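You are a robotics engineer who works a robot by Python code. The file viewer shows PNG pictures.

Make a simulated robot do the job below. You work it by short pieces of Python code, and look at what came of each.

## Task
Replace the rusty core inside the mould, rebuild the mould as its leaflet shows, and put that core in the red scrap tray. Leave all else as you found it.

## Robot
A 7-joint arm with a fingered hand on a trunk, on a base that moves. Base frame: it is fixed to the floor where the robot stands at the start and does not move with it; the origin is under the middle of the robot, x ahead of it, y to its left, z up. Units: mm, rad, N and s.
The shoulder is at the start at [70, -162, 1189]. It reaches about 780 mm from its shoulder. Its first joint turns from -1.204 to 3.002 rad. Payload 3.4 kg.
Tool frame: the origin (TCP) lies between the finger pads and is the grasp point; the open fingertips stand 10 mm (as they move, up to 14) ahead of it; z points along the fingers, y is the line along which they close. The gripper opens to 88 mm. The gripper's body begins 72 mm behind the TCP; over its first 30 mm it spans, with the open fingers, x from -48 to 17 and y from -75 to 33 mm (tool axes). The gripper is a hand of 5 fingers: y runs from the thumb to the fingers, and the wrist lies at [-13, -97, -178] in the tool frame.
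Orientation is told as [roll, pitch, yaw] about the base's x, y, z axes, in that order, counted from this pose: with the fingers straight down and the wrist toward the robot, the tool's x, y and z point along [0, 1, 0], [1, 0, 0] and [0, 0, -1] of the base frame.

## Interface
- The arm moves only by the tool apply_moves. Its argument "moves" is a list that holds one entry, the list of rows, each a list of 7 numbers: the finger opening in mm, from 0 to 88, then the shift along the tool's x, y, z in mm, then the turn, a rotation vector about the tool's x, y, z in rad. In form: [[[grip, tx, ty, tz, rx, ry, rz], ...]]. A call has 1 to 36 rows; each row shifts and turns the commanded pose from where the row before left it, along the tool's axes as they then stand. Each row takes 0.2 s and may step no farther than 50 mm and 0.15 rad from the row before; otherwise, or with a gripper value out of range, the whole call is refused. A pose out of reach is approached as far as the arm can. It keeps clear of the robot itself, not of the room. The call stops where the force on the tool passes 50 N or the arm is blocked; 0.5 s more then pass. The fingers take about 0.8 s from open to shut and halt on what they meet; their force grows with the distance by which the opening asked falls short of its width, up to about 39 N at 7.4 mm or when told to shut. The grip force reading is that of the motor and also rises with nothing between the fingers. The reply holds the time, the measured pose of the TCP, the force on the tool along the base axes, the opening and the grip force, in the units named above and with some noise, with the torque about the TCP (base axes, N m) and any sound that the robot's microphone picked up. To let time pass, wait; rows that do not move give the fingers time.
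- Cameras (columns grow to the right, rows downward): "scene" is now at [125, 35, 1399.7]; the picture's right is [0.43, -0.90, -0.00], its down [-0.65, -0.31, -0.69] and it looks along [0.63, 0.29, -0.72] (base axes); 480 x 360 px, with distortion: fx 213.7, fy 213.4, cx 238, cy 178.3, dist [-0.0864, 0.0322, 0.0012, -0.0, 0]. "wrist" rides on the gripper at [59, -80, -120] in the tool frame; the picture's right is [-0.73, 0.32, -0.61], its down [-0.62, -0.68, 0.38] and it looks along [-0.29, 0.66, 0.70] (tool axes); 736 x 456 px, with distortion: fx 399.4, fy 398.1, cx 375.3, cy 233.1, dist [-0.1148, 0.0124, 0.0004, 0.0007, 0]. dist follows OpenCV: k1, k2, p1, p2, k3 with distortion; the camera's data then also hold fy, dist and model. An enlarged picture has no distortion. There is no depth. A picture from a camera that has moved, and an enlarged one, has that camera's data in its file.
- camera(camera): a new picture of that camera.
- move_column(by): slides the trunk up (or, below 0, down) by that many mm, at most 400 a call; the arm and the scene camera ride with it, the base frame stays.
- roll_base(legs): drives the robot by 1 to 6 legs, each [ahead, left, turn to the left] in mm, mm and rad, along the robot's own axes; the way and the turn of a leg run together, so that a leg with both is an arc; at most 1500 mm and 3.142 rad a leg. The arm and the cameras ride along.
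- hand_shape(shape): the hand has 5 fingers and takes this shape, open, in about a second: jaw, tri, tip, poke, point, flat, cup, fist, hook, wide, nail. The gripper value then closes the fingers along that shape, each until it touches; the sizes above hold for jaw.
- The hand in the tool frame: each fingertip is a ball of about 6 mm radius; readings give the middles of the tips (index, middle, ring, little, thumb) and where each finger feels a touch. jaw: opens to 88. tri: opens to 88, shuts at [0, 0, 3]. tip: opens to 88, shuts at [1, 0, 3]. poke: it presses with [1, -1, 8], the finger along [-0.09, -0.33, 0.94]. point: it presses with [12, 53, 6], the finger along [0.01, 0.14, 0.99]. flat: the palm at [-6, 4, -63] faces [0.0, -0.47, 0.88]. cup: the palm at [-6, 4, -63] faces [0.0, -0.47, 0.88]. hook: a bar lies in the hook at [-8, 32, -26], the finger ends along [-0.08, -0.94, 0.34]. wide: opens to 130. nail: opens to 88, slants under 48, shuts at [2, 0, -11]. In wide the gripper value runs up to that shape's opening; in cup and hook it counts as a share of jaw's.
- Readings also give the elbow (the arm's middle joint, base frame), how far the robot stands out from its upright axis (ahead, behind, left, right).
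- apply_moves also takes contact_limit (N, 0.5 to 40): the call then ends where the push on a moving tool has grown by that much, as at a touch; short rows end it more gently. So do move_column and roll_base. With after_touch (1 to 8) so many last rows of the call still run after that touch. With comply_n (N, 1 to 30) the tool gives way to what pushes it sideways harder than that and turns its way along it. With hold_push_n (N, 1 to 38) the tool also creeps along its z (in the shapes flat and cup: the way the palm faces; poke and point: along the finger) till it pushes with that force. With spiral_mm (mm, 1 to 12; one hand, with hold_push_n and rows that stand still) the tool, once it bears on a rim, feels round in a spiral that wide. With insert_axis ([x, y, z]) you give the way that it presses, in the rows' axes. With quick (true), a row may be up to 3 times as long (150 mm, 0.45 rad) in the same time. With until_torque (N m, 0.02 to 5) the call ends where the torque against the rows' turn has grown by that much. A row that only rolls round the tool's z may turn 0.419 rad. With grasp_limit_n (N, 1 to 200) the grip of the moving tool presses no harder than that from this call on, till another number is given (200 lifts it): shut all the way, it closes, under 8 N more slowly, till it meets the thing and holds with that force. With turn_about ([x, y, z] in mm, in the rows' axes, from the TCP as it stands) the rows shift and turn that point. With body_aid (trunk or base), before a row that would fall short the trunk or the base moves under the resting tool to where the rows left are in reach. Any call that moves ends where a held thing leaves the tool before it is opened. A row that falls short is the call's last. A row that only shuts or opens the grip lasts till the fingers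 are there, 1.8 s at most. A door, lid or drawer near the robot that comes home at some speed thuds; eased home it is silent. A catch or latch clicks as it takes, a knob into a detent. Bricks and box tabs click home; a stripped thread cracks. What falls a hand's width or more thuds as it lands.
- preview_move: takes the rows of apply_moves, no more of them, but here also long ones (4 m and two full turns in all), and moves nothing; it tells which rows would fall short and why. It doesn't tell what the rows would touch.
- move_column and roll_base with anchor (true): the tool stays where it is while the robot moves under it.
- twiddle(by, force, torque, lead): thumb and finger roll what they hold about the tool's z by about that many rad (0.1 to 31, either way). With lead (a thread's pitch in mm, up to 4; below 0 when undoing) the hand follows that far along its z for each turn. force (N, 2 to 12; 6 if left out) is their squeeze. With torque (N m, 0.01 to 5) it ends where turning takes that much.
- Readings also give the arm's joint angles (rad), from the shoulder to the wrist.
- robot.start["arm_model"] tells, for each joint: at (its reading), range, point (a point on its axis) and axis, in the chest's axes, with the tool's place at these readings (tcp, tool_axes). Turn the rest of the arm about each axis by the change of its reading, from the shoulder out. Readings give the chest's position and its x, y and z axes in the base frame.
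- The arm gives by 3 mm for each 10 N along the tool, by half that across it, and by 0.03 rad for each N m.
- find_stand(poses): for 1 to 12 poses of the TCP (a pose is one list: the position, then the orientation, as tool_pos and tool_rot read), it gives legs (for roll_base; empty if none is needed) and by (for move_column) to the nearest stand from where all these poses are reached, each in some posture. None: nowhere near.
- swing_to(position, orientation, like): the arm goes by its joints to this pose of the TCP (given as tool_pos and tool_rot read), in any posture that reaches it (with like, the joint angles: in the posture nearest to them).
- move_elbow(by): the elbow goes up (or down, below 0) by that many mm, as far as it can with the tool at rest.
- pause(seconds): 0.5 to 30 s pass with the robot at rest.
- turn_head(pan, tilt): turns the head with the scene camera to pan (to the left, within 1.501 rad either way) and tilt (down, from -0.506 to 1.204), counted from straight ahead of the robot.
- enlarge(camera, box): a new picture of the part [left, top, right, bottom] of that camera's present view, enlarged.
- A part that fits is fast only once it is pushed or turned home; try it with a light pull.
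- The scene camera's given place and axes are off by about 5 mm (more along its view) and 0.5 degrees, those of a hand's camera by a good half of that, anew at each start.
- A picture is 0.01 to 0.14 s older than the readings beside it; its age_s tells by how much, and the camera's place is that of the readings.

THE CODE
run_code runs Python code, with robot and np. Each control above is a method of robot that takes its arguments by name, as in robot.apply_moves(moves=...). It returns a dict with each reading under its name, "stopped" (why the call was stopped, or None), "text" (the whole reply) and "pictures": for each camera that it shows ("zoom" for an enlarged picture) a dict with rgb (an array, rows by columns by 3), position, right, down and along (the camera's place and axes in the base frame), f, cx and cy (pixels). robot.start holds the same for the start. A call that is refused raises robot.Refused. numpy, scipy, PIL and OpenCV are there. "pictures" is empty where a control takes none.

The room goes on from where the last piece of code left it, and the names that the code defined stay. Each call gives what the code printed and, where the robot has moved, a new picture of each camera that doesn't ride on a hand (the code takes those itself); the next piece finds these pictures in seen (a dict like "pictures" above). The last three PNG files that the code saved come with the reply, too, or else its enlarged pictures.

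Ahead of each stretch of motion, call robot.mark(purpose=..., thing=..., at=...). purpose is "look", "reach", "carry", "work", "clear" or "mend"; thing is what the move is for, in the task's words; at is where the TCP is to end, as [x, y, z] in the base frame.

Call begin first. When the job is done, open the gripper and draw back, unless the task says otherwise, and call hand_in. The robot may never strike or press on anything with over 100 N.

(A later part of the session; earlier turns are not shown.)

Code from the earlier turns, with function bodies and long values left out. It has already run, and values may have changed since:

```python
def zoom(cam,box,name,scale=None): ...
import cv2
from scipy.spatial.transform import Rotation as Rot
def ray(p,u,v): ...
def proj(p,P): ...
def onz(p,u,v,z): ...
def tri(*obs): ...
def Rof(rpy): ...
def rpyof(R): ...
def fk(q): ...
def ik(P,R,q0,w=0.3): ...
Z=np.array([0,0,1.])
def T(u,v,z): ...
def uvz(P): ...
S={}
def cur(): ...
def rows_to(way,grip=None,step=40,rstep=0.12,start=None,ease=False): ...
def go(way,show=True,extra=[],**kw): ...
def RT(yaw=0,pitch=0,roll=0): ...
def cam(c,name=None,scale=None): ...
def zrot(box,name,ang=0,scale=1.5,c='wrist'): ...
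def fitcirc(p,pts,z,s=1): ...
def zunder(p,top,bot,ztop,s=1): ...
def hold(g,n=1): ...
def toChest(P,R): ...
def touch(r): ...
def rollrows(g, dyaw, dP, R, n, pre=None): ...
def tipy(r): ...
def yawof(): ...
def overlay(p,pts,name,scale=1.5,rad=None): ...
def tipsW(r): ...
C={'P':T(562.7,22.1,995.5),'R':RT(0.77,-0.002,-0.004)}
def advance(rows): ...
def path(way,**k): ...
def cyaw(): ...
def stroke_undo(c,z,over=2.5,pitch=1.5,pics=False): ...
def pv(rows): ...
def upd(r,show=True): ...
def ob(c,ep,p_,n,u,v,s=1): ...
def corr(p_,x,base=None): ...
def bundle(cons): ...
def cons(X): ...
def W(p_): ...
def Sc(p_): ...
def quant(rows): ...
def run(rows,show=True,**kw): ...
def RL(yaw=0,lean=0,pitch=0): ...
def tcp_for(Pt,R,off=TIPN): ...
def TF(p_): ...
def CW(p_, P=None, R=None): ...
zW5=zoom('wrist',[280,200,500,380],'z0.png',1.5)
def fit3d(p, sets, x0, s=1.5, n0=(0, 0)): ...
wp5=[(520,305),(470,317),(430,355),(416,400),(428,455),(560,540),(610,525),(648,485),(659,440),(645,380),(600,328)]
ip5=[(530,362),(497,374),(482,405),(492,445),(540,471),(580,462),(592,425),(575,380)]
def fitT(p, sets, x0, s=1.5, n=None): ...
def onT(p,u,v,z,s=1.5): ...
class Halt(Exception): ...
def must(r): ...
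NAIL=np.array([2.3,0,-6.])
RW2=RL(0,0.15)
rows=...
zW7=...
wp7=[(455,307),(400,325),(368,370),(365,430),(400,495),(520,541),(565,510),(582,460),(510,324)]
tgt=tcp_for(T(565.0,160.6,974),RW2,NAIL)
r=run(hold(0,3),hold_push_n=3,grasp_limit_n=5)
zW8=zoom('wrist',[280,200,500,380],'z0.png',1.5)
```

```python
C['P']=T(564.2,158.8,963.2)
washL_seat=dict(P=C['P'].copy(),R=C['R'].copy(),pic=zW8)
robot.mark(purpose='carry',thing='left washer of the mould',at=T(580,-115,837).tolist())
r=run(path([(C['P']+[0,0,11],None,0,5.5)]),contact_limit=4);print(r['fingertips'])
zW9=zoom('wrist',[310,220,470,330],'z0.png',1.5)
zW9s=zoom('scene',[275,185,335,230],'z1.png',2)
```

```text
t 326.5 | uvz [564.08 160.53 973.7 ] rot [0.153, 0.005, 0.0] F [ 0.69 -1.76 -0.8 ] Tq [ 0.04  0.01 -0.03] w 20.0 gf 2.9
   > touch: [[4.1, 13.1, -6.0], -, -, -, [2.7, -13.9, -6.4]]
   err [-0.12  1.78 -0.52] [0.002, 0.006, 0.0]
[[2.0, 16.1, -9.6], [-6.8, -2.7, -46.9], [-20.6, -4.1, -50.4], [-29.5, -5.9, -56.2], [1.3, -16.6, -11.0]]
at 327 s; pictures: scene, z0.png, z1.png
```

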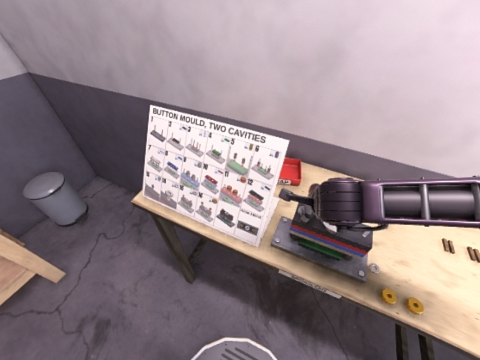

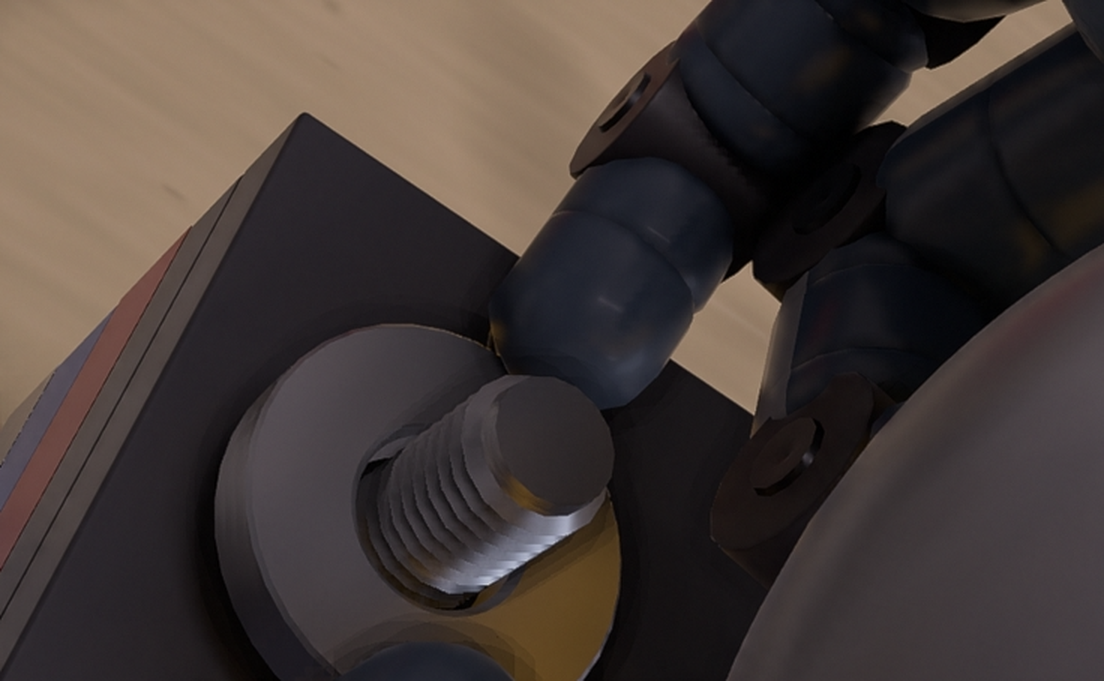

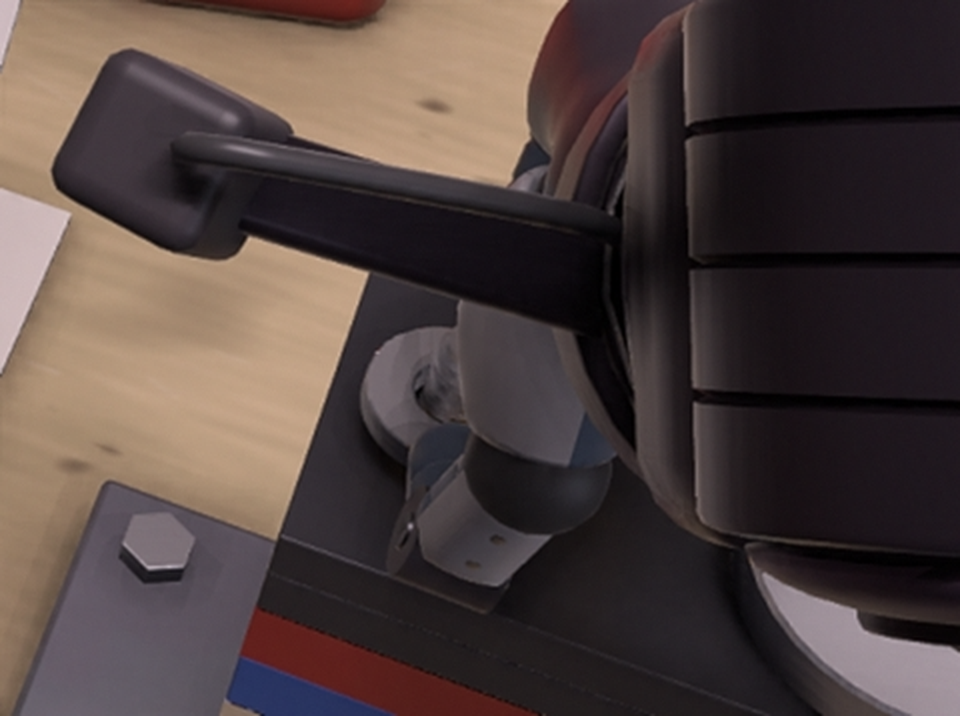

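```python
up=C['R'].T@Z;print(up)
wp9=[(400,324),(330,342),(275,392),(248,465),(258,560),(300,640),(600,650),(621,570),(615,515),(470,338)]
ip9=[(400,430),(362,470),(360,530),(395,590),(450,610),(500,600)]
print(fitT(zW9,[(wp9,12.6,0),(ip9,5.85,0)],(2,0,-9)))
print(fitT(zW9,[(wp9,12.6,0),(ip9,5.85,0)],(2,0,-9),n=up))
wp8=[(480,255),(420,272),(388,320),(388,380),(415,445),(555,492),(595,462),(612,410),(530,266)]
print('seated',fitT(zW8,[(wp8,12.6,0)],(2,0,-9)),fitT(zW8,[(wp8,12.6,0)],(2,0,-9),n=up))
print('first, lifted',fitT(zW5,[(wp5,12.6,0),(ip5,5.85,0)],(2,0,-9)))
r=upd(robot.pause(seconds=1.5));print(r['fingertips'])
zW10=zoom('wrist',[310,220,470,330],'z0.png',1.5)
```

```text
[ 0.15  0.   -0.99]
(array([ 4.05, -1.12, -8.36,  0.17, -0.02]), 0.097)
(array([ 4.65, -2.  , -9.58]), 0.121)
seated (array([  4.53,  -0.52, -11.55,   0.19,  -0.03]), 0.103) (array([  5.3 ,  -1.62, -13.01]), 0.168)
first, lifted (array([-2.22, -0.61, -9.69,  0.45, -0.07]), 0.128)
t 328.0 | uvz [564.   160.65 973.7 ] rot [0.153, 0.005, 0.0] F [ 1.96 -1.49 -0.5 ] Tq [-0.02 -0.01  0.04] w 20.0 gf 3.1
   > mean force: [1.59, -0.81, -0.64]
   > touch: [[2.6, 13.1, -5.1], -, -, -, [3.5, -13.6, -6.4]]
[[2.0, 16.1, -9.6], [-6.9, -3.1, -45.1], [-20.6, -4.1, -50.4], [-29.5, -5.9, -56.2], [1.3, -16.6, -11.0]]
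at 328 s; pictures: scene, z0.png
```

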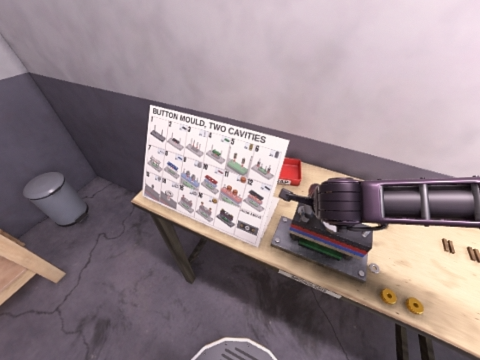

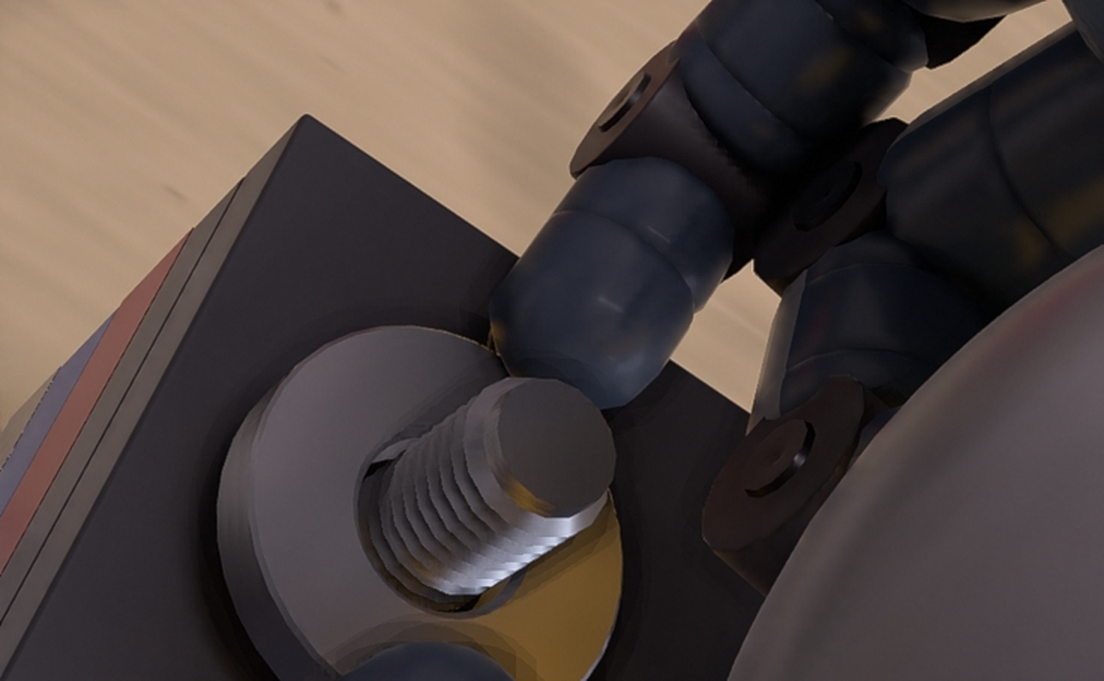

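```python
r=must(run(path([(C['P']+T(0.4,-0.4,5),None,0,5)])+hold(0,2),grasp_limit_n=7));print(r['fingertips'])
zW11=zoom('wrist',[310,220,470,330],'z0.png',1.5)
```

```text
t 329.0 | uvz [563.78 158.96 978.2 ] rot [0.153, 0.004, 0.0] F [ 0.36 -0.27 -0.3 ] Tq [-0.02  0.01  0.01] w 19.6 gf 3.0
   > mean force: [0.33, 0.04, -0.37]
   > touch: [[4.2, 13.0, -4.8], -, -, -, [2.8, -13.1, -4.8]]
   err [-0.81  0.56 -1.02] [0.002, 0.005, 0.0]
[[2.0, 16.1, -9.6], [-6.9, -3.1, -45.1], [-20.6, -4.1, -50.4], [-29.5, -5.9, -56.2], [1.3, -16.6, -11.0]]
at 329 s; pictures: scene, z0.png
```

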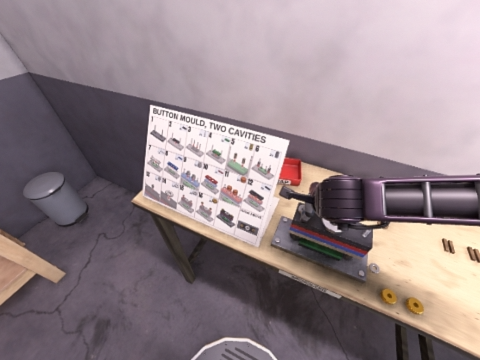

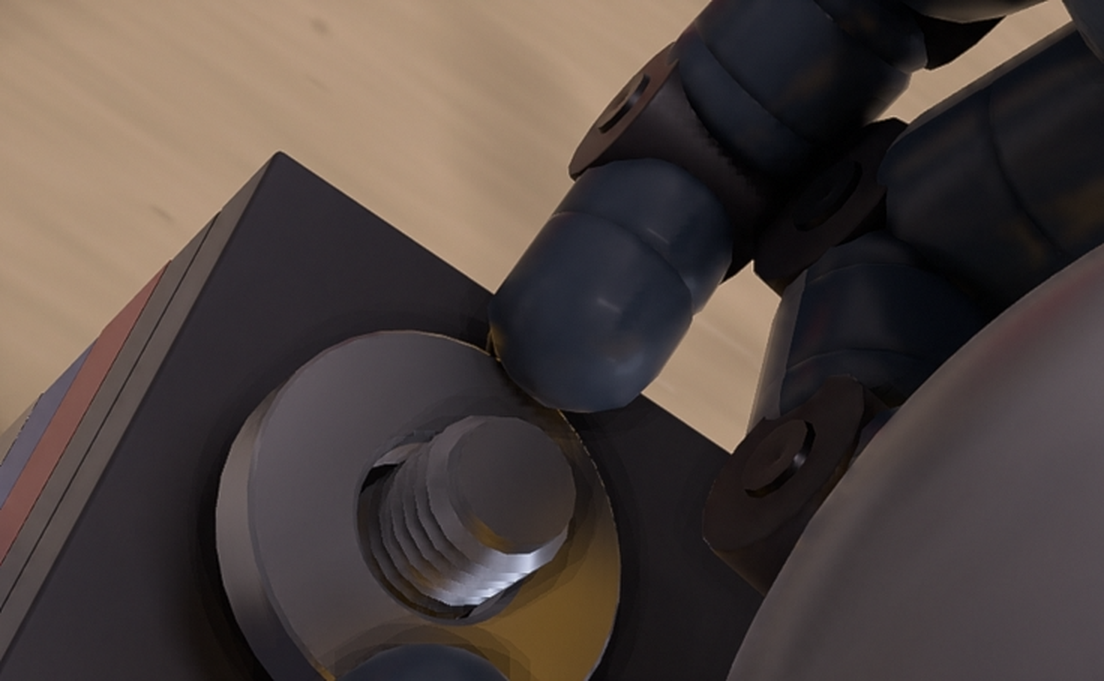

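```python
robot.mark(purpose='mend',thing='left washer of the mould',at=T(564.4,157.6,963.5).tolist())
r=must(run(path([(C['P']-[0,0,12],None,0,6)])))
r=must(run(hold(35)+path([(T(564.4,157.6,966.5),RL(0,0),35)],grip=35,rstep=0.08)))
r=run(path([(T(564.4,157.6,960),RL(0,0),35,1.5)]),contact_limit=3.5);print(r['fingertips'])
zW12=zoom('wrist',[280,200,500,380],'z0.png',1.5)
```

```text
t 329.8 | uvz [565.4  158.35 967.5 ] rot [0.153, 0.004, 0.0] F [ 0.83 -0.46  1.3 ] Tq [ 0.01 -0.    0.  ] w 19.4 gf 3.3
   > touch: [[3.6, 12.7, -4.4], -, -, -, [3.5, -13.3, -4.9]]
   err [ 0.8  -0.05  0.31] [0.002, 0.005, 0.0]
t 331.6 | uvz [563.95 157.7  966.2 ] rot [0.006, -0.004, 0.0] F [-0.63 -0.08  0.2 ] Tq [0.03 0.01 0.03] w 34.8 gf 0.0
   err [-0.45  0.13 -0.29] [0.007, -0.003, 0.0]
t 333.0 | uvz [564.54 157.59 963.9 ] rot [0.006, -0.004, 0.0] F [-0.26  0.25  1.5 ] Tq [ 0.   -0.03  0.04] w 34.4 gf 0.1
   > touch: [[3.7, 20.8, -4.9], -, -, -, -]
   > stopped in row 5: the force on the tool changed by as much as was asked; the commanded pose now lies on the row's line, as far along as the tool got
   C [564.4  157.57 963.89]
[[0.4, 22.7, -10.6], [-7.2, -2.7, -40.3], [-21.2, -6.7, -47.7], [-30.6, -7.7, -52.3], [0.6, -24.2, -11.6]]
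at 333 s; pictures: scene, z0.png
```

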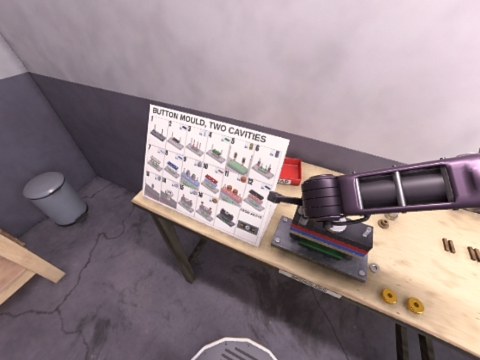

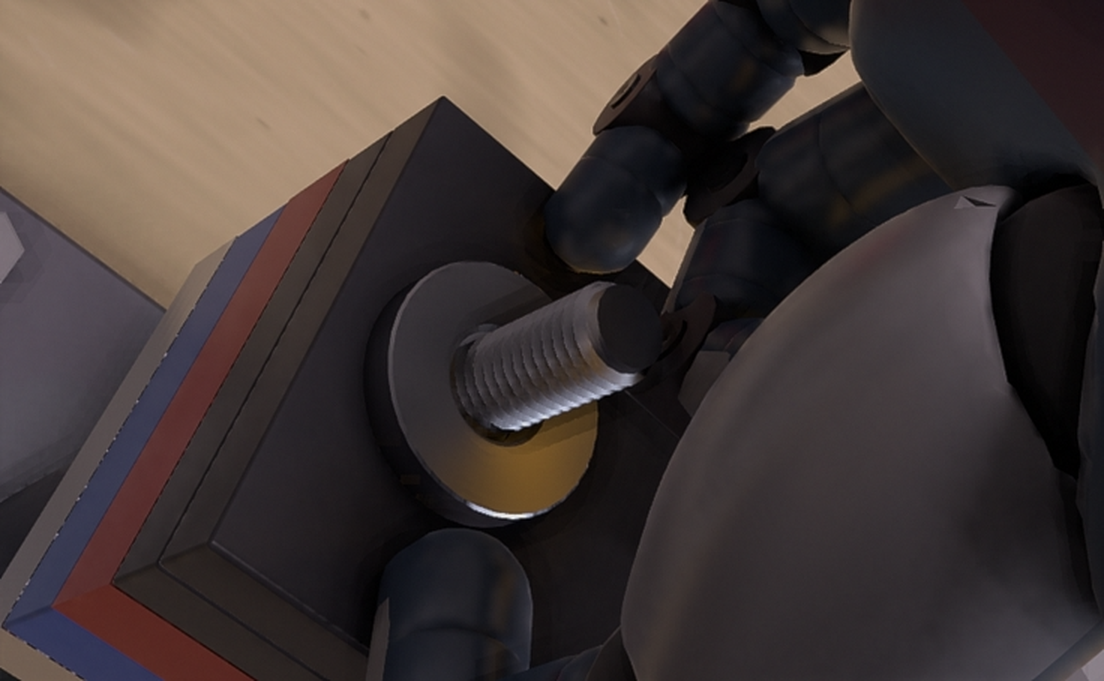

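```python
r=run(hold(35,4),hold_push_n=3)
r=run(hold(0,4),hold_push_n=3,grasp_limit_n=5);print(r['fingertips'],[uvz(x) for x in tipsW(r)])
zW13=zoom('wrist',[310,220,470,340],'z0.png',1.5)
C['P']=T(564.4,157.6,963.0)
washL_seat=dict(P=C['P'].copy(),R=C['R'].copy(),pic=zW13)
r=run(path([(C['P']+[0,0,12],None,0,6)])+hold(0,3),contact_limit=4);print(r['fingertips'])
zW14=zoom('wrist',[310,220,470,340],'z1.png',1.5)
```

```text
t 333.9 | uvz [564.1  157.98 963.8 ] rot [0.006, -0.004, 0.002] F [ 0.06 -0.22  3.4 ] Tq [ 0.02 -0.07  0.  ] w 34.7 gf 0.0
   > mean force: [0.61, -0.44, 2.55]
   > touch: [[3.9, 21.3, -3.6], -, -, -, -]
   err [-0.29  0.41 -0.09] [0.007, -0.003, 0.002]
t 335.6 | uvz [564.51 158.51 963.3 ] rot [0.004, -0.004, 0.0] F [ 0.83 -0.97  3.  ] Tq [ 0.04 -0.02  0.  ] w 21.0 gf 5.2
   > mean force: [1.48, -0.91, 3.55]
   > touch: [[3.9, 13.0, -8.0], -, -, -, [2.4, -13.1, -8.6]]
   err [ 0.11  0.94 -0.59] [0.005, -0.003, 0.0]
[[1.5, 16.3, -11.3], [-6.6, -2.5, -45.6], [-20.8, -5.2, -51.6], [-29.8, -5.5, -57.4], [2.1, -16.8, -12.3]] [array([580.77, 159.97, 974.67]), array([547.66, 160.56, 975.54])]
t 336.9 | uvz [563.88 158.43 975.  ] rot [0.004, -0.002, 0.002] F [-0.39  0.07 -0.6 ] Tq [0.02 0.01 0.  ] w 19.7 gf 5.4
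   > mean force: [1.54, -0.48, -0.42]
   > touch: [[4.2, 12.8, -4.7], -, -, -, [2.5, -12.3, -6.1]]
   err [-0.51  0.83  0.  ] [0.004, -0.001, 0.002]
[[1.5, 16.2, -9.0], [-7.1, -2.4, -47.2], [-20.4, -4.8, -52.4], [-30.3, -4.9, -58.8], [1.8, -16.2, -11.8]]
at 337 s; pictures: scene, z0.png, z1.png
```

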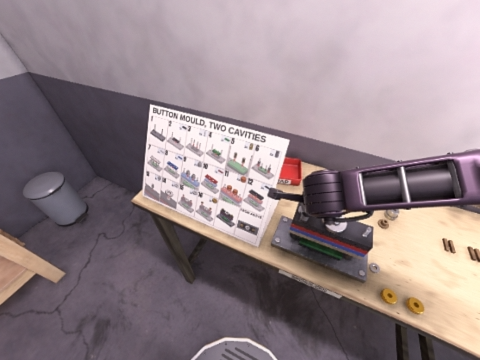

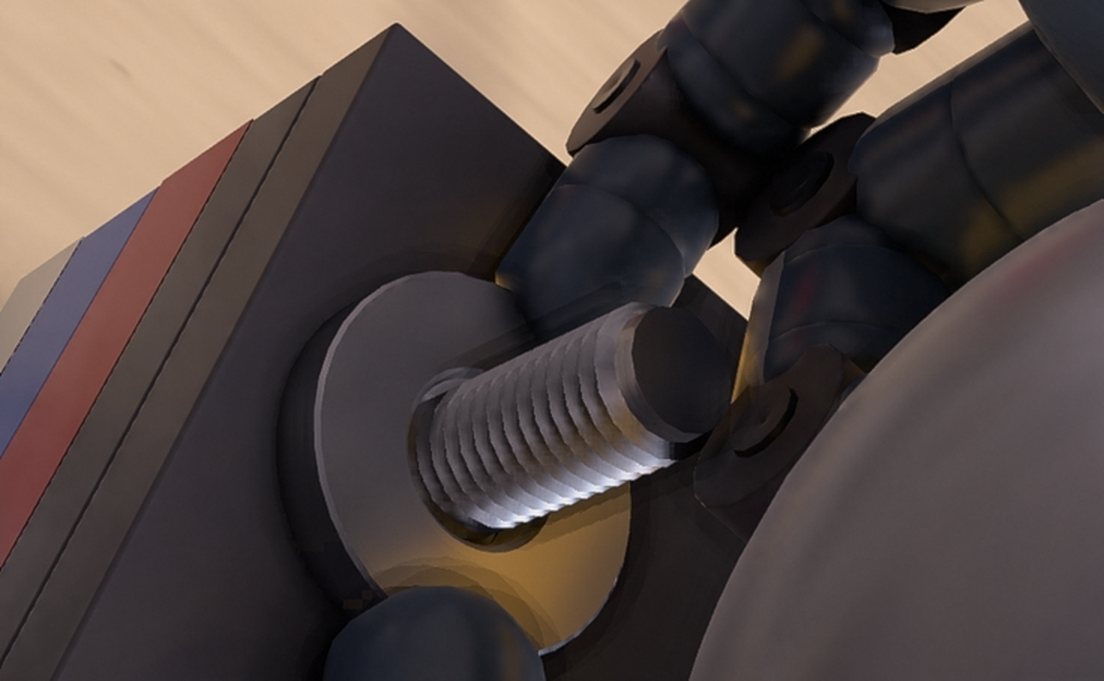

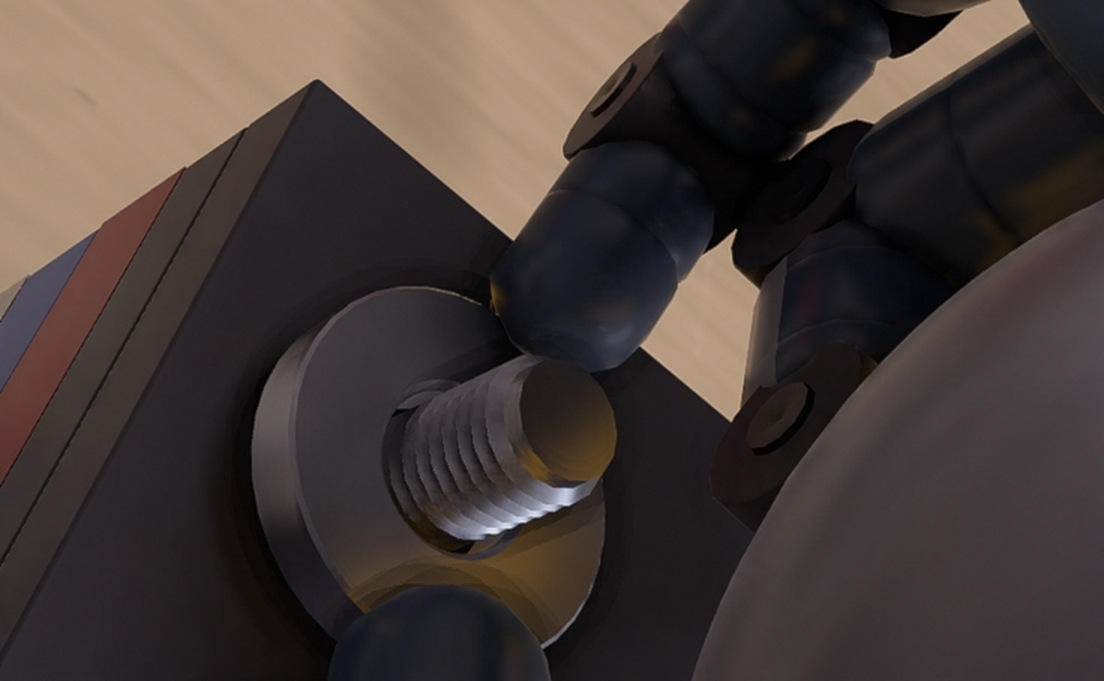

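```python
r=upd(robot.pause(seconds=4));print(r['fingertips'])
zW15=zoom('wrist',[310,220,470,340],'z0.png',1.5)
def shift(pa,pb,box):
    x0,y0,x1,y1=[int(v/1.5) for v in box]
    A=cv2.cvtColor(pa['rgb'],cv2.COLOR_RGB2GRAY).astype(np.float32);B=cv2.cvtColor(pb['rgb'],cv2.COLOR_RGB2GRAY).astype(np.float32)
    k=4;A=cv2.resize(A,None,fx=k,fy=k,interpolation=cv2.INTER_CUBIC);B=cv2.resize(B,None,fx=k,fy=k,interpolation=cv2.INTER_CUBIC)
    m=25*k;t=A[y0*k:y1*k,x0*k:x1*k];X0=max(0,x0*k-m);Y0=max(0,y0*k-m)
    res=cv2.matchTemplate(B[Y0:y1*k+m,X0:x1*k+m],t,cv2.TM_CCOEFF_NORMED);_,mx,_,loc=cv2.minMaxLoc(res)
    return ((loc[0]+X0-x0*k)/k*1.5,(loc[1]+Y0-y0*k)/k*1.5,round(mx,2))
print('washer',shift(zW14,zW15,(235,280,380,520)),'plate',shift(zW14,zW15,(240,50,400,180)),'finger',shift(zW14,zW15,(540,40,680,200)))
```

```text
t 340.9 | uvz [563.93 158.12 974.9 ] rot [0.005, -0.003, 0.0] F [ 1.33 -1.06 -0.5 ] Tq [-0.02 -0.01  0.02] w 19.7 gf 4.6
   > mean force: [0.82, -0.19, -0.33]
   > touch: [[3.8, 13.0, -4.6], -, -, -, [4.2, -13.3, -6.2]]
[[1.5, 16.2, -9.0], [-7.1, -2.4, -47.2], [-20.6, -3.8, -53.9], [-30.3, -4.9, -58.8], [2.5, -17.3, -12.3]]
washer (-6.0, -1.875, 1.0) plate (-3.75, -1.875, 1.0) finger (-0.75, 0.75, 1.0)
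at 341 s; pictures: scene, z0.png
```

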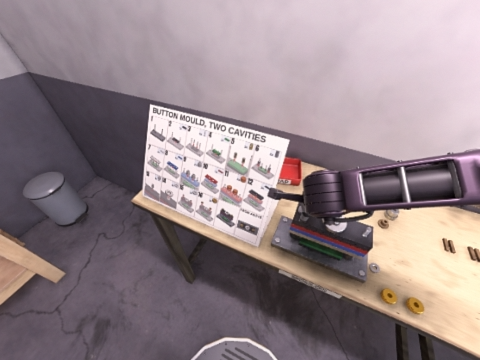

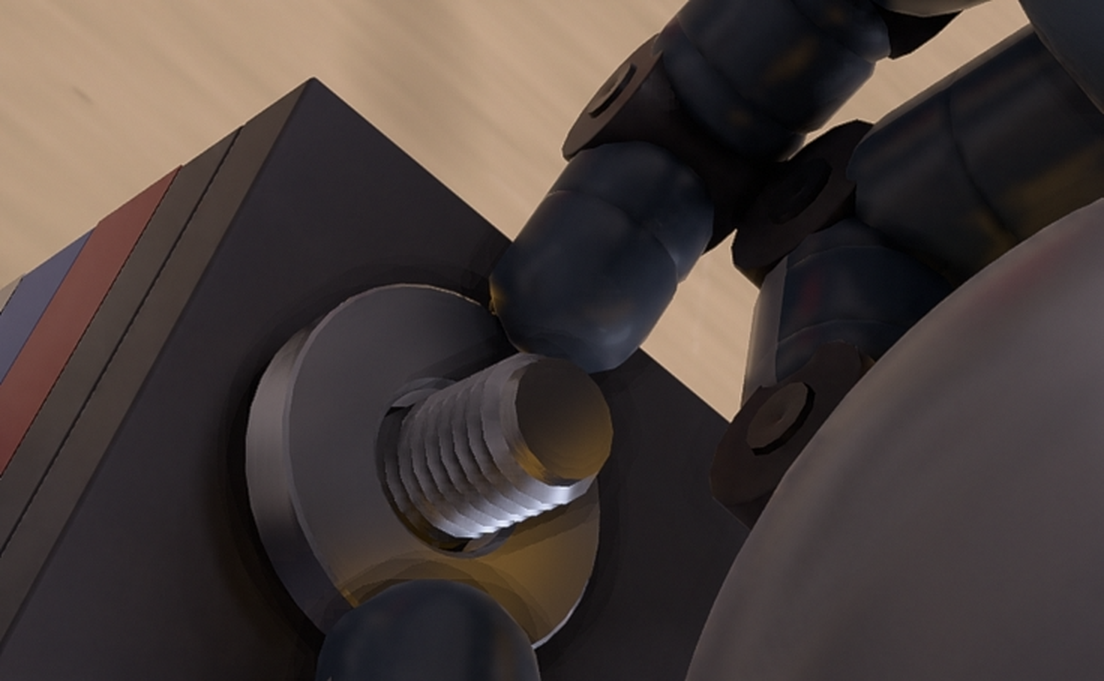

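```python
robot.mark(purpose='mend',thing='left washer of the mould',at=T(564.6,158,966.5).tolist())
r=must(run(path([(T(564.6,158.0,966.6),None,0,5)])))
robot.mark(purpose='clear',thing='left washer of the mould',at=T(564.6,130,1025).tolist())
r=must(run(hold(36)+path([(T(564.6,158,1002),None,36,18),(T(564.6,125,1030),None,50,22),(T(564.6,95,1030),None,70,30)],grip=36)))
r=upd(robot.hand_shape(shape='jaw'));print(r['fingertips']);S['gcmd']=88
zP0=cam('wrist','w0.png')
```

```text
t 341.7 | uvz [564.65 158.18 967.7 ] rot [0.005, -0.003, 0.0] F [ 0.43 -2.02  0.7 ] Tq [-0.01  0.02 -0.02] w 19.7 gf 5.1
   > touch: [[4.1, 12.4, -4.7], -, -, -, [4.0, -12.7, -6.4]]
   err [0.05 0.18 1.1 ] [0.005, -0.002, 0.0]
t 344.0 | uvz [ 565.03   95.62 1029.2 ] rot [0.005, -0.003, 0.002] F [-0.35 -0.24  0.2 ] Tq [-0.03 -0.03 -0.02] w 69.6 gf 0.1
   err [ 0.47  0.62 -0.8 ] [0.005, -0.002, 0.002]
t 344.9 | uvz [ 565.12   96.11 1028.9 ] rot [0.005, -0.001, 0.002] F [-0.15  0.84 -0.2 ] Tq [-0.03 -0.03  0.  ] w 86.8 gf 0.1
[[4.4, 48.6, 1.5], [-8.6, 48.2, 3.7], [-23.2, 45.7, 1.2], [-36.5, 40.7, -11.3], [0.7, -51.2, 1.5]]
at 345 s; pictures: scene, w0.png
```

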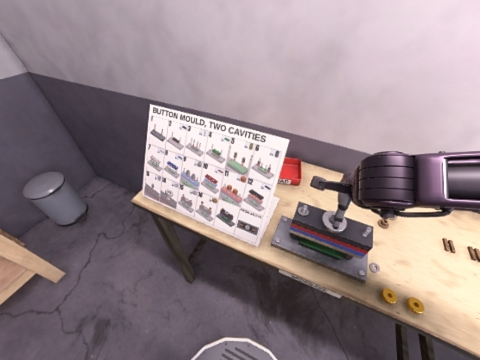

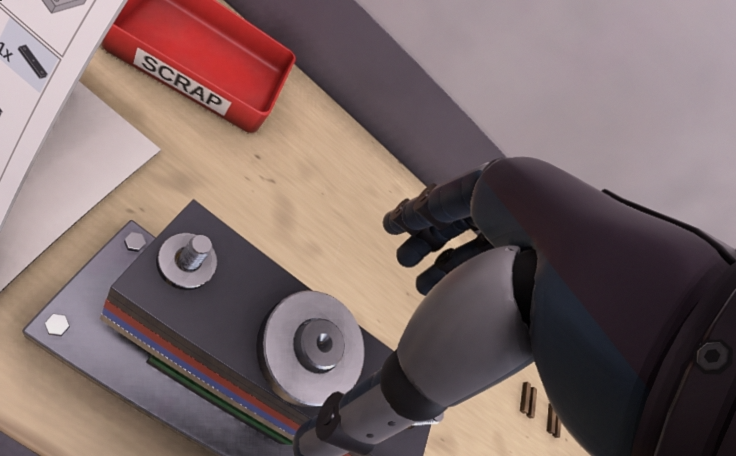

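```python
C['P']=C['P']+T(0.3,0.7,-0.5);C['R']=Rot.from_rotvec([0.003,-0.001,0.001]).as_matrix()@C['R']
robot.mark(purpose='reach',thing='black top plate of the mould',at=T(564.5,92,960).tolist())
r=must(run(path([(T(564.5,92,995),RT(),76,20),(T(564.5,92,960),RT(),74,12)])));print(r['fingertips'])
zP1=cam('wrist','w0.png')
r=must(run(hold(0,3),grasp_limit_n=28));print(r['fingertips'])
zP2=cam('wrist','w1.png')
zP2s=zoom('scene',[280,185,400,275],'z1.png',2)
```

```text
t 346.5 | uvz [563.39  90.74 959.  ] rot [0.006, -0.001, 0.0] F [-0.53  0.41 -0.7 ] Tq [ 0.03 -0.04  0.02] w 76.2 gf 0.1
   err [-1.11 -1.23 -0.99] [0.006, 0.0, 0.0]
[[4.4, 43.6, 3.7], [-9.2, 43.5, 3.3], [-23.6, 44.6, -0.4], [-35.6, 44.6, -14.7], [0.8, -44.2, 2.8]]
t 348.4 | uvz [563.63  90.9  959.4 ] rot [0.004, -0.001, 0.004] F [-0.22 -0.06  1.4 ] Tq [-0.04  0.06  0.13] w 44.0 gf 28.5
   > mean force: [0.59, 0.18, 0.13]
   > touch: [[4.7, 30.2, 2.4], [-11.4, 30.2, 3.1], [-23.1, 29.8, -0.5], [-36.2, 29.6, -8.9], [0.0, -28.3, 3.2]]
   err [-0.87 -1.07 -0.59] [0.004, -0.0, 0.004]
[[5.3, 31.1, 3.2], [-9.8, 32.9, 3.1], [-23.2, 33.0, -0.1], [-36.4, 31.7, -9.3], [0.2, -31.2, 2.6]]
at 348 s; pictures: scene, w0.png, w1.png, z1.png
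```

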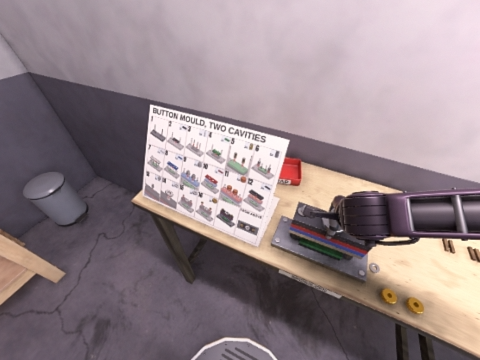

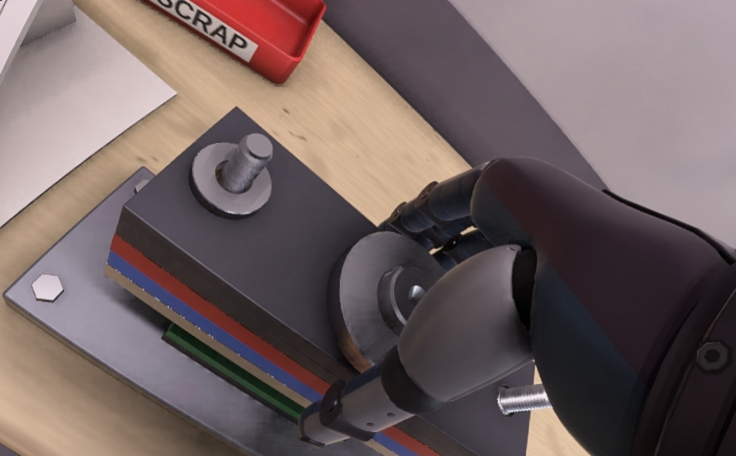

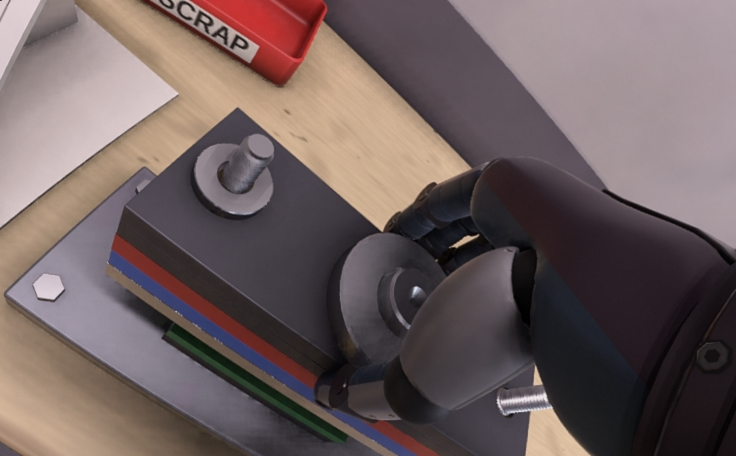

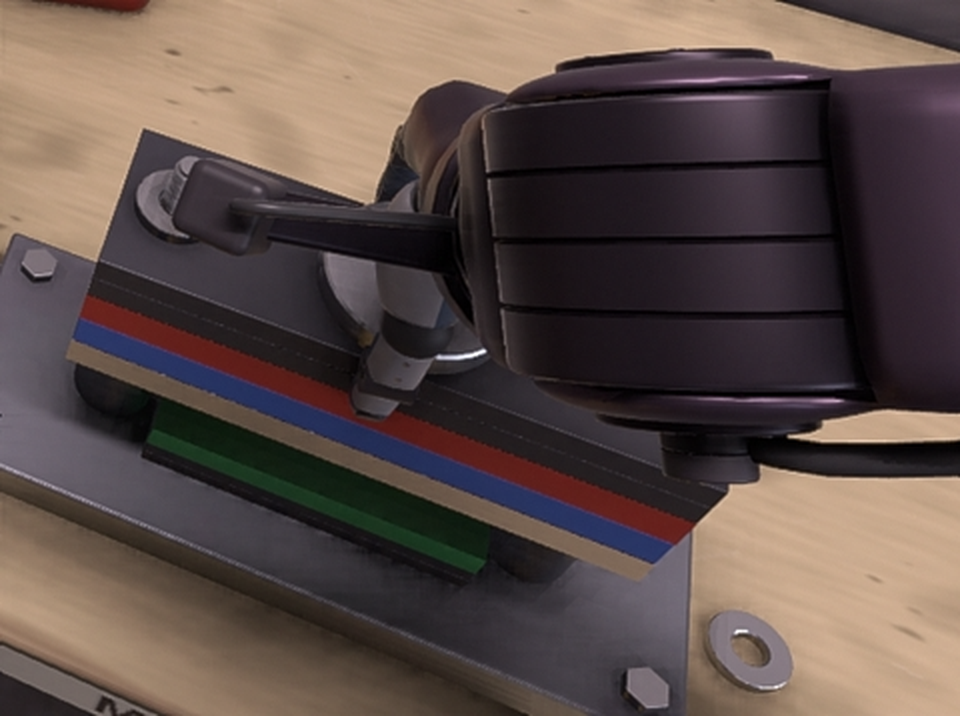

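```python
C['P']=C['P']+T(-0.6,-0.7,-0.5);C['R']=Rot.from_rotvec([0.003,0,0]).as_matrix()@C['R']
black_seat=dict(P=C['P'].copy(),R=C['R'].copy(),pic=zP2)
robot.mark(purpose='carry',thing='black top plate of the mould',at=T(525,-295,855).tolist())
r=must(run(path([(C['P']+[0,0,8],Rot.from_rotvec([0,0,0.02]).as_matrix()@C['R'],0,2.7)])+hold(0,3),contact_limit=25));print(r['fingertips'])
zP3=cam('wrist','w1.png')
zP3s=zoom('scene',[280,185,400,275],'z1.png',2)
```

```text
t 349.7 | uvz [563.65  92.12 966.6 ] rot [-0.003, 0.005, 0.022] F [ 1.09 -0.71 -7.  ] Tq [-0.04 -0.    0.02] w 39.1 gf 28.3
   > mean force: [0.59, 0.01, -5.98]
   > touch: [[5.9, 29.5, 2.9], [-8.4, 28.6, 3.4], [-22.2, 28.6, 0.2], [-35.4, 27.5, -6.6], [0.8, -28.7, 3.5]]
   err [-0.24  0.87 -0.89] [-0.007, 0.004, 0.002]
[[6.2, 30.4, 3.9], [-9.2, 31.0, 2.8], [-22.9, 30.1, -1.1], [-36.6, 27.5, -9.6], [1.7, -29.5, 3.3]]
at 350 s; pictures: scene, w1.png, z1.png
```

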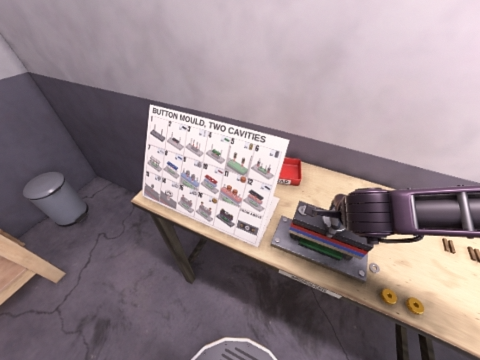

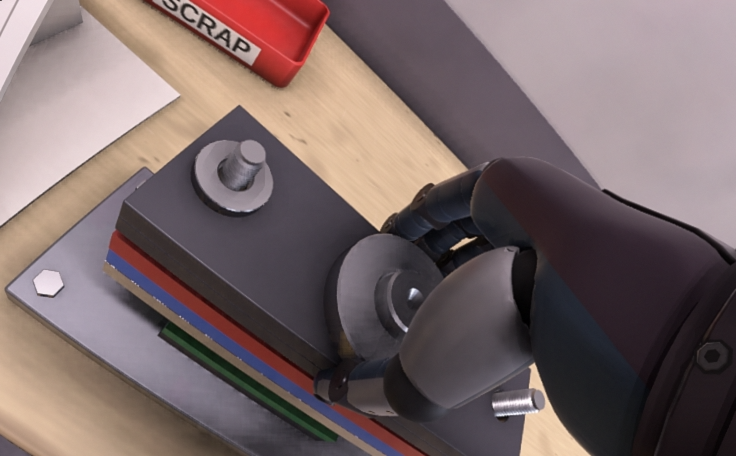

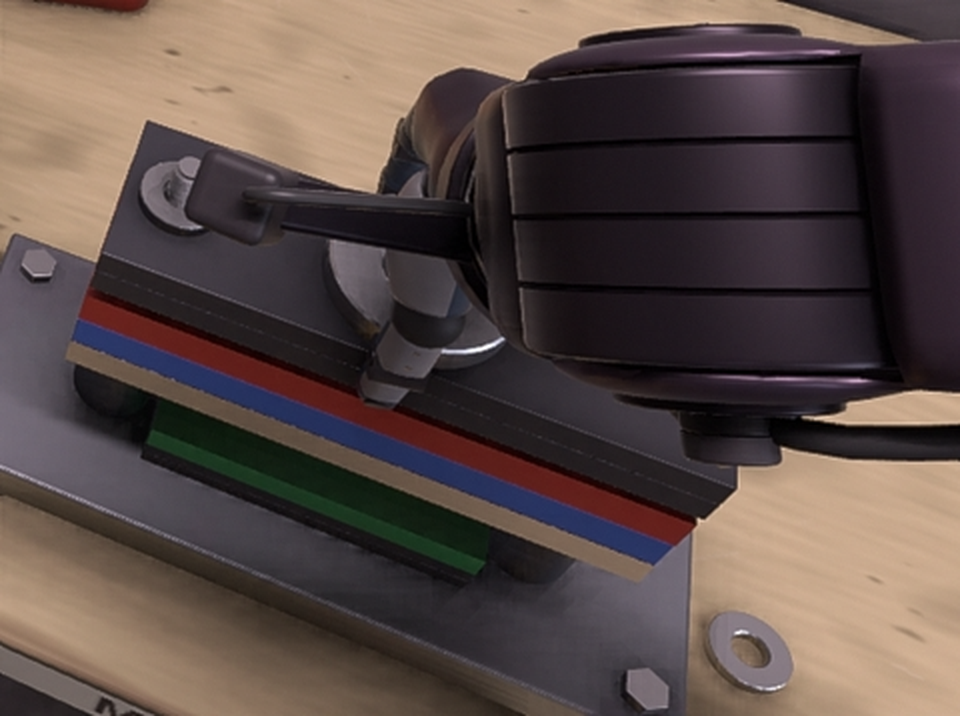

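```python
r=must(run(path([(C['P']+[0,0,48],None,0,5)])+hold(0,3),contact_limit=10));print(r['fingertips'])
black_above=dict(P=C['P'].copy(),R=C['R'].copy())
zP4=cam('wrist','w1.png');black_above['pic']=zP4
zP4z=zoom('wrist',[150,110,310,250],'z0.png',1.5)
zP4s=zoom('scene',[280,175,400,265],'z1.png',2)
```

```text
t 352.5 | uvz [ 564.2    90.69 1015.2 ] rot [-0.003, 0.005, 0.022] F [ 0.1  -0.02 -5.8 ] Tq [-0.   -0.01  0.  ] w 38.0 gf 27.9
   > mean force: [-0.09, 0.13, -5.69]
   > touch: [[6.4, 29.2, 3.8], [-9.0, 27.5, 4.1], [-23.5, 27.7, 1.1], [-36.8, 28.5, -4.8], [-0.2, -28.7, 2.9]]
   err [ 0.32 -0.53 -0.29] [-0.007, 0.004, 0.002]
[[6.2, 29.3, 4.5], [-9.3, 29.0, 3.0], [-22.9, 30.1, -1.1], [-35.0, 25.9, -11.1], [-0.6, -31.2, 2.5]]
at 353 s; pictures: scene, w1.png, z0.png, z1.png
```

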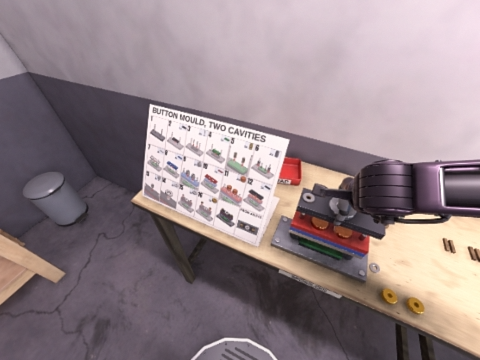

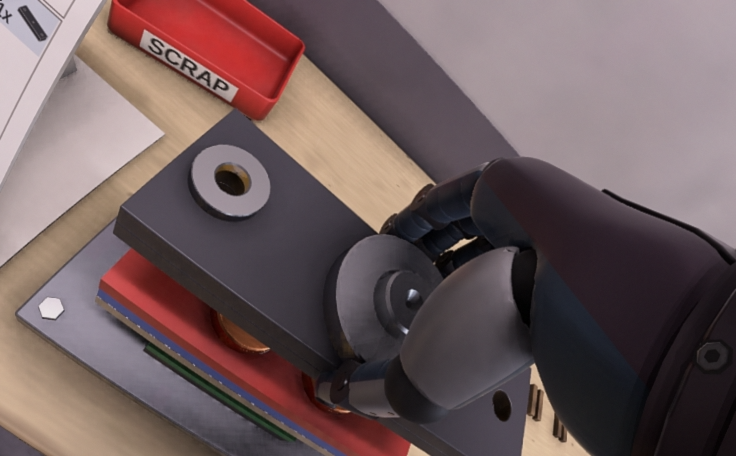

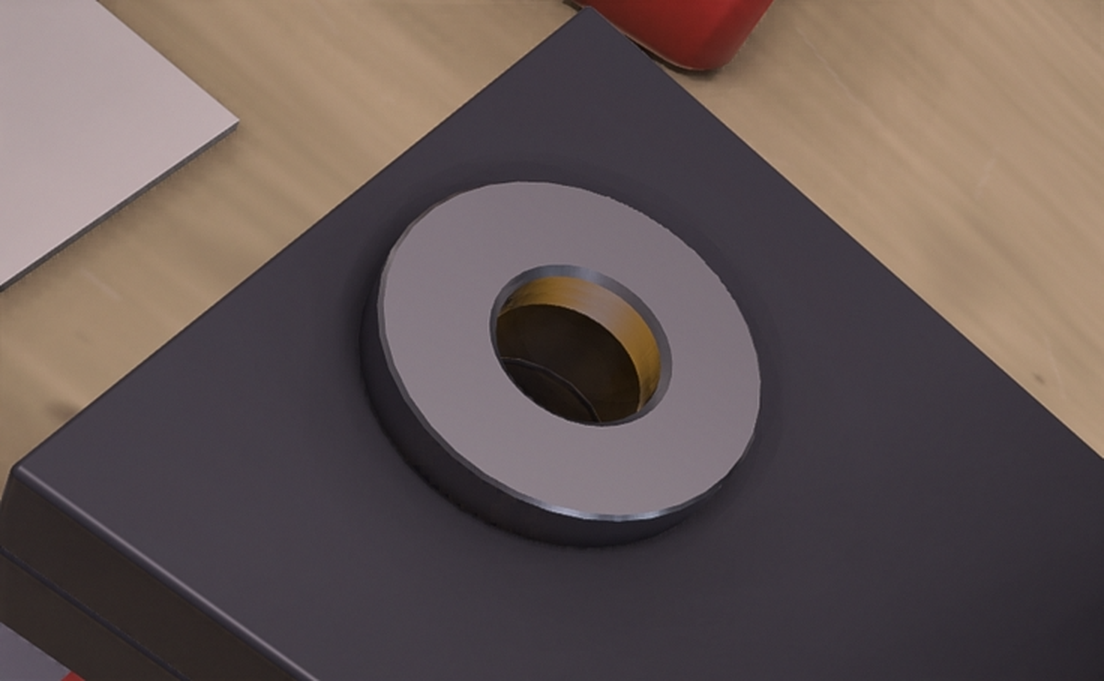

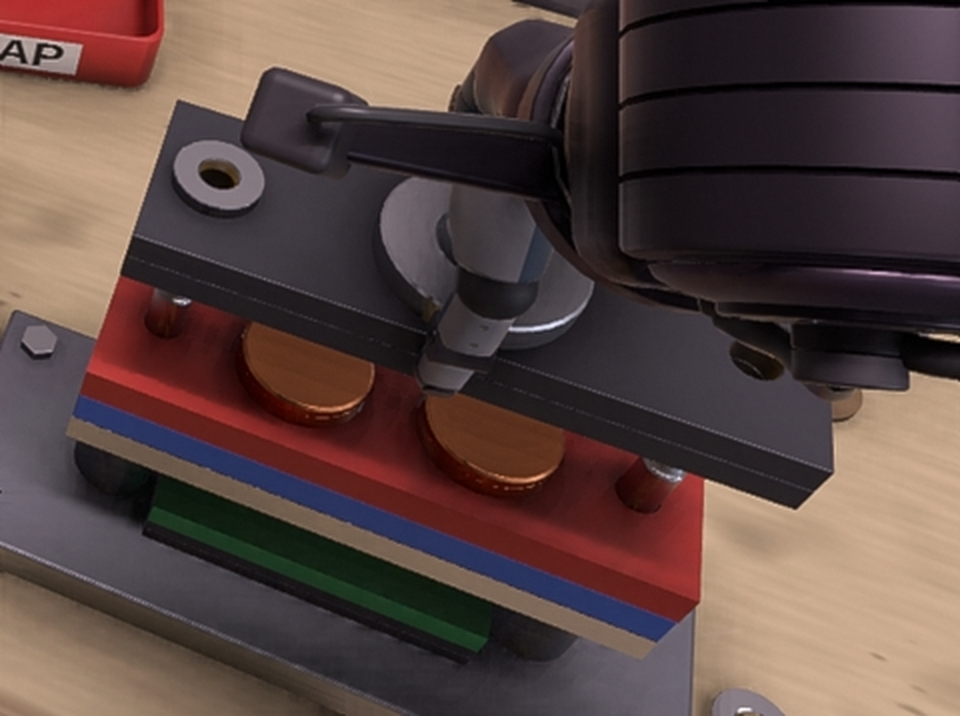

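```python
from scipy.interpolate import PchipInterpolator
from scipy.spatial.transform import Slerp
def smooth(pts,R1=None,g1=None,vmax=40,acc=12,vend=0,gspan=(0,1),rspan=(0,1)):
    """flowing path from the commanded pose through pts (base frame); rows with a speed ramp"""
    pts=np.array([C['P']]+list(pts));s=np.r_[0,np.cumsum(np.linalg.norm(np.diff(pts,axis=0),axis=1))]
    uv=np.array([uvz(x) for x in pts])
    f=PchipInterpolator(s,uv);ss=np.linspace(0,s[-1],600);Q=f(ss);L=np.r_[0,np.cumsum(np.linalg.norm(np.diff(Q,axis=0),axis=1))]
    R1=C['R'] if R1 is None else R1;ang=np.linalg.norm(Rot.from_matrix(C['R'].T@R1).as_rotvec())
    g0=S['gcmd'];g1=g0 if g1 is None else g1
    n=1
    while True:
        v=np.array([min(vmax,acc*(i+1),vend+acc*(n-i)) for i in range(n)],float)
        if v.sum()>=L[-1] and ang*v.max()/v.sum()/(rspan[1]-rspan[0])<=0.14: break
        n+=1
    fr=np.cumsum(v)/v.sum();sl=Slerp([0,1],Rot.from_matrix([C['R'],R1]))
    way=[]
    for x in fr:
        P=T(*[np.interp(x*L[-1],L,Q[:,k]) for k in range(3)])
        a=np.clip((x-rspan[0])/(rspan[1]-rspan[0]),0,1);b=np.clip((x-gspan[0])/(gspan[1]-gspan[0]),0,1)
        way.append((P,sl(a).as_matrix(),g0+(g1-g0)*b,50))
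    return path(way,rstep=0.15)
rows=smooth([T(560,-20,1017),T(548,-150,1005),T(530,-270,930),T(525,-295,880),T(525,-295,861)],vmax=34,acc=7)
print(len(rows))
if pv(rows):
    r=must(run(rows));print(r['joint angles'],r['elbow'])
    r=run(path([(T(525,-295,846),None,0,1.5)]),contact_limit=5)
    r=run(hold(0,2))
    zP5=cam('wrist','w1.png')
```

```text
18
every row is in reach
t 356.6 | uvz [ 524.22 -295.92  861.9 ] rot [-0.001, 0.003, 0.022] F [-0.41 -0.53 -6.9 ] Tq [0.02 0.01 0.01] w 38.1 gf 27.9
   > touch: [[5.2, 28.9, 3.4], [-8.4, 27.6, 3.0], [-22.3, 27.3, 0.5], [-37.4, 26.8, -5.0], [1.9, -29.4, 3.2]]
   err [-0.78 -0.92  0.87] [-0.004, 0.003, 0.002]
[1.798, 1.573, -2.321, 1.763, -1.979, 0.443, -2.709] [258.6, -285.5, 1174.4]
t 359.4 | uvz [ 524.92 -294.93  853.4 ] rot [-0.001, 0.003, 0.02] F [-0.34  0.37 -2.8 ] Tq [-0.02 -0.02 -0.05] w 38.2 gf 27.9
   > touch: [[4.9, 28.8, 3.7], [-9.3, 28.5, 3.4], [-23.4, 28.6, 0.2], [-36.8, 27.6, -4.2], [0.1, -28.0, 3.0]]
   > stopped in row 11: the force on the tool changed by as much as was asked; the commanded pose now lies on the row's line, as far along as the tool got
   C [ 525.01 -294.98  853.39]
t 359.9 | uvz [ 524.92 -294.93  853.4 ] rot [-0.001, 0.003, 0.02] F [ 0.52  0.61 -4.7 ] Tq [-0.   -0.02 -0.01] w 38.2 gf 27.4
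   > mean force: [-0.34, 0.14, -3.43]
   > touch: [[5.0, 29.3, 3.7], [-8.8, 29.0, 3.2], [-23.0, 27.9, -0.1], [-38.7, 27.0, -4.7], [0.8, -29.8, 3.2]]
   err [-0.09  0.05  0.01] [-0.004, 0.003, 0.0]
at 360 s; pictures: scene, w1.png
```

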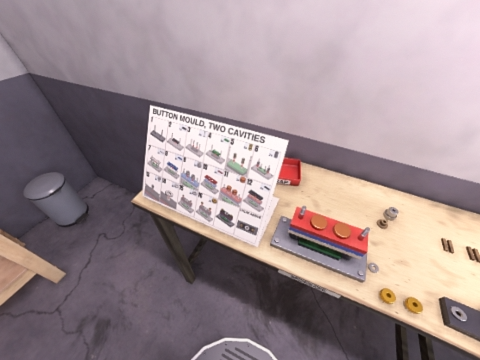

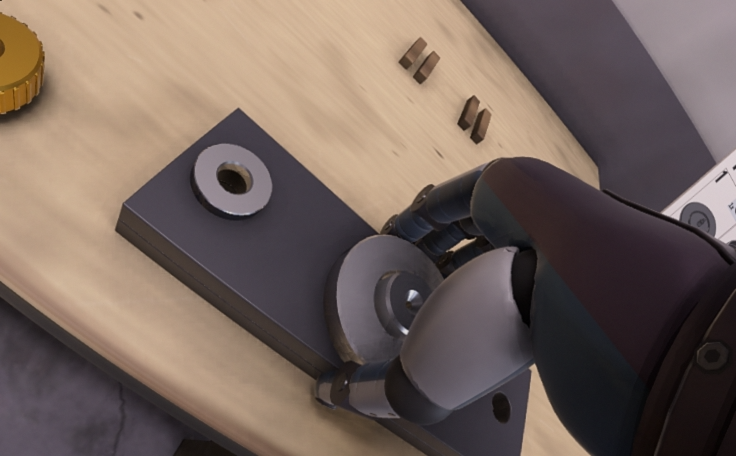

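```python
r=must(run(path([(C['P']-[0,0,0.8],None,0)])))
black_spot=dict(P=C['P'].copy(),R=C['R'].copy())
robot.mark(purpose='clear',thing='black top plate of the mould',at=T(525,-295,915).tolist())
r=must(run([[58,0,0,0,0,0,0],[76,0,0,0,0,0,0]]))
black_spot['pic']=cam('wrist','w1.png')
zI=zoom('scene',[280,190,380,265],'z0.png',2)
zCo=zoom('scene',[360,195,420,240],'z1.png',2)
```

```text
t 360.4 | uvz [ 524.8  -295.01  853.3 ] rot [-0.002, 0.003, 0.022] F [-0.7   1.15 -4.2 ] Tq [ 0.06  0.03 -0.01] w 38.2 gf 28.7
   > touch: [[5.4, 29.4, 3.8], [-9.4, 29.1, 2.6], [-23.2, 27.4, -0.6], [-37.7, 27.9, -4.9], [-0.3, -28.5, 2.6]]
   err [-0.21 -0.03  0.71] [-0.005, 0.002, 0.002]
t 361.8 | uvz [ 525.31 -296.63  852.4 ] rot [-0.003, 0.004, 0.022] F [0.33 0.14 0.8 ] Tq [-0.   -0.02  0.01] w 74.3 gf 0.0
   > mean force: [-0.21, -0.1, -0.1]
   err [ 0.3  -1.65 -0.19] [-0.006, 0.003, 0.002]
at 362 s; pictures: scene, w1.png, z0.png, z1.png
```

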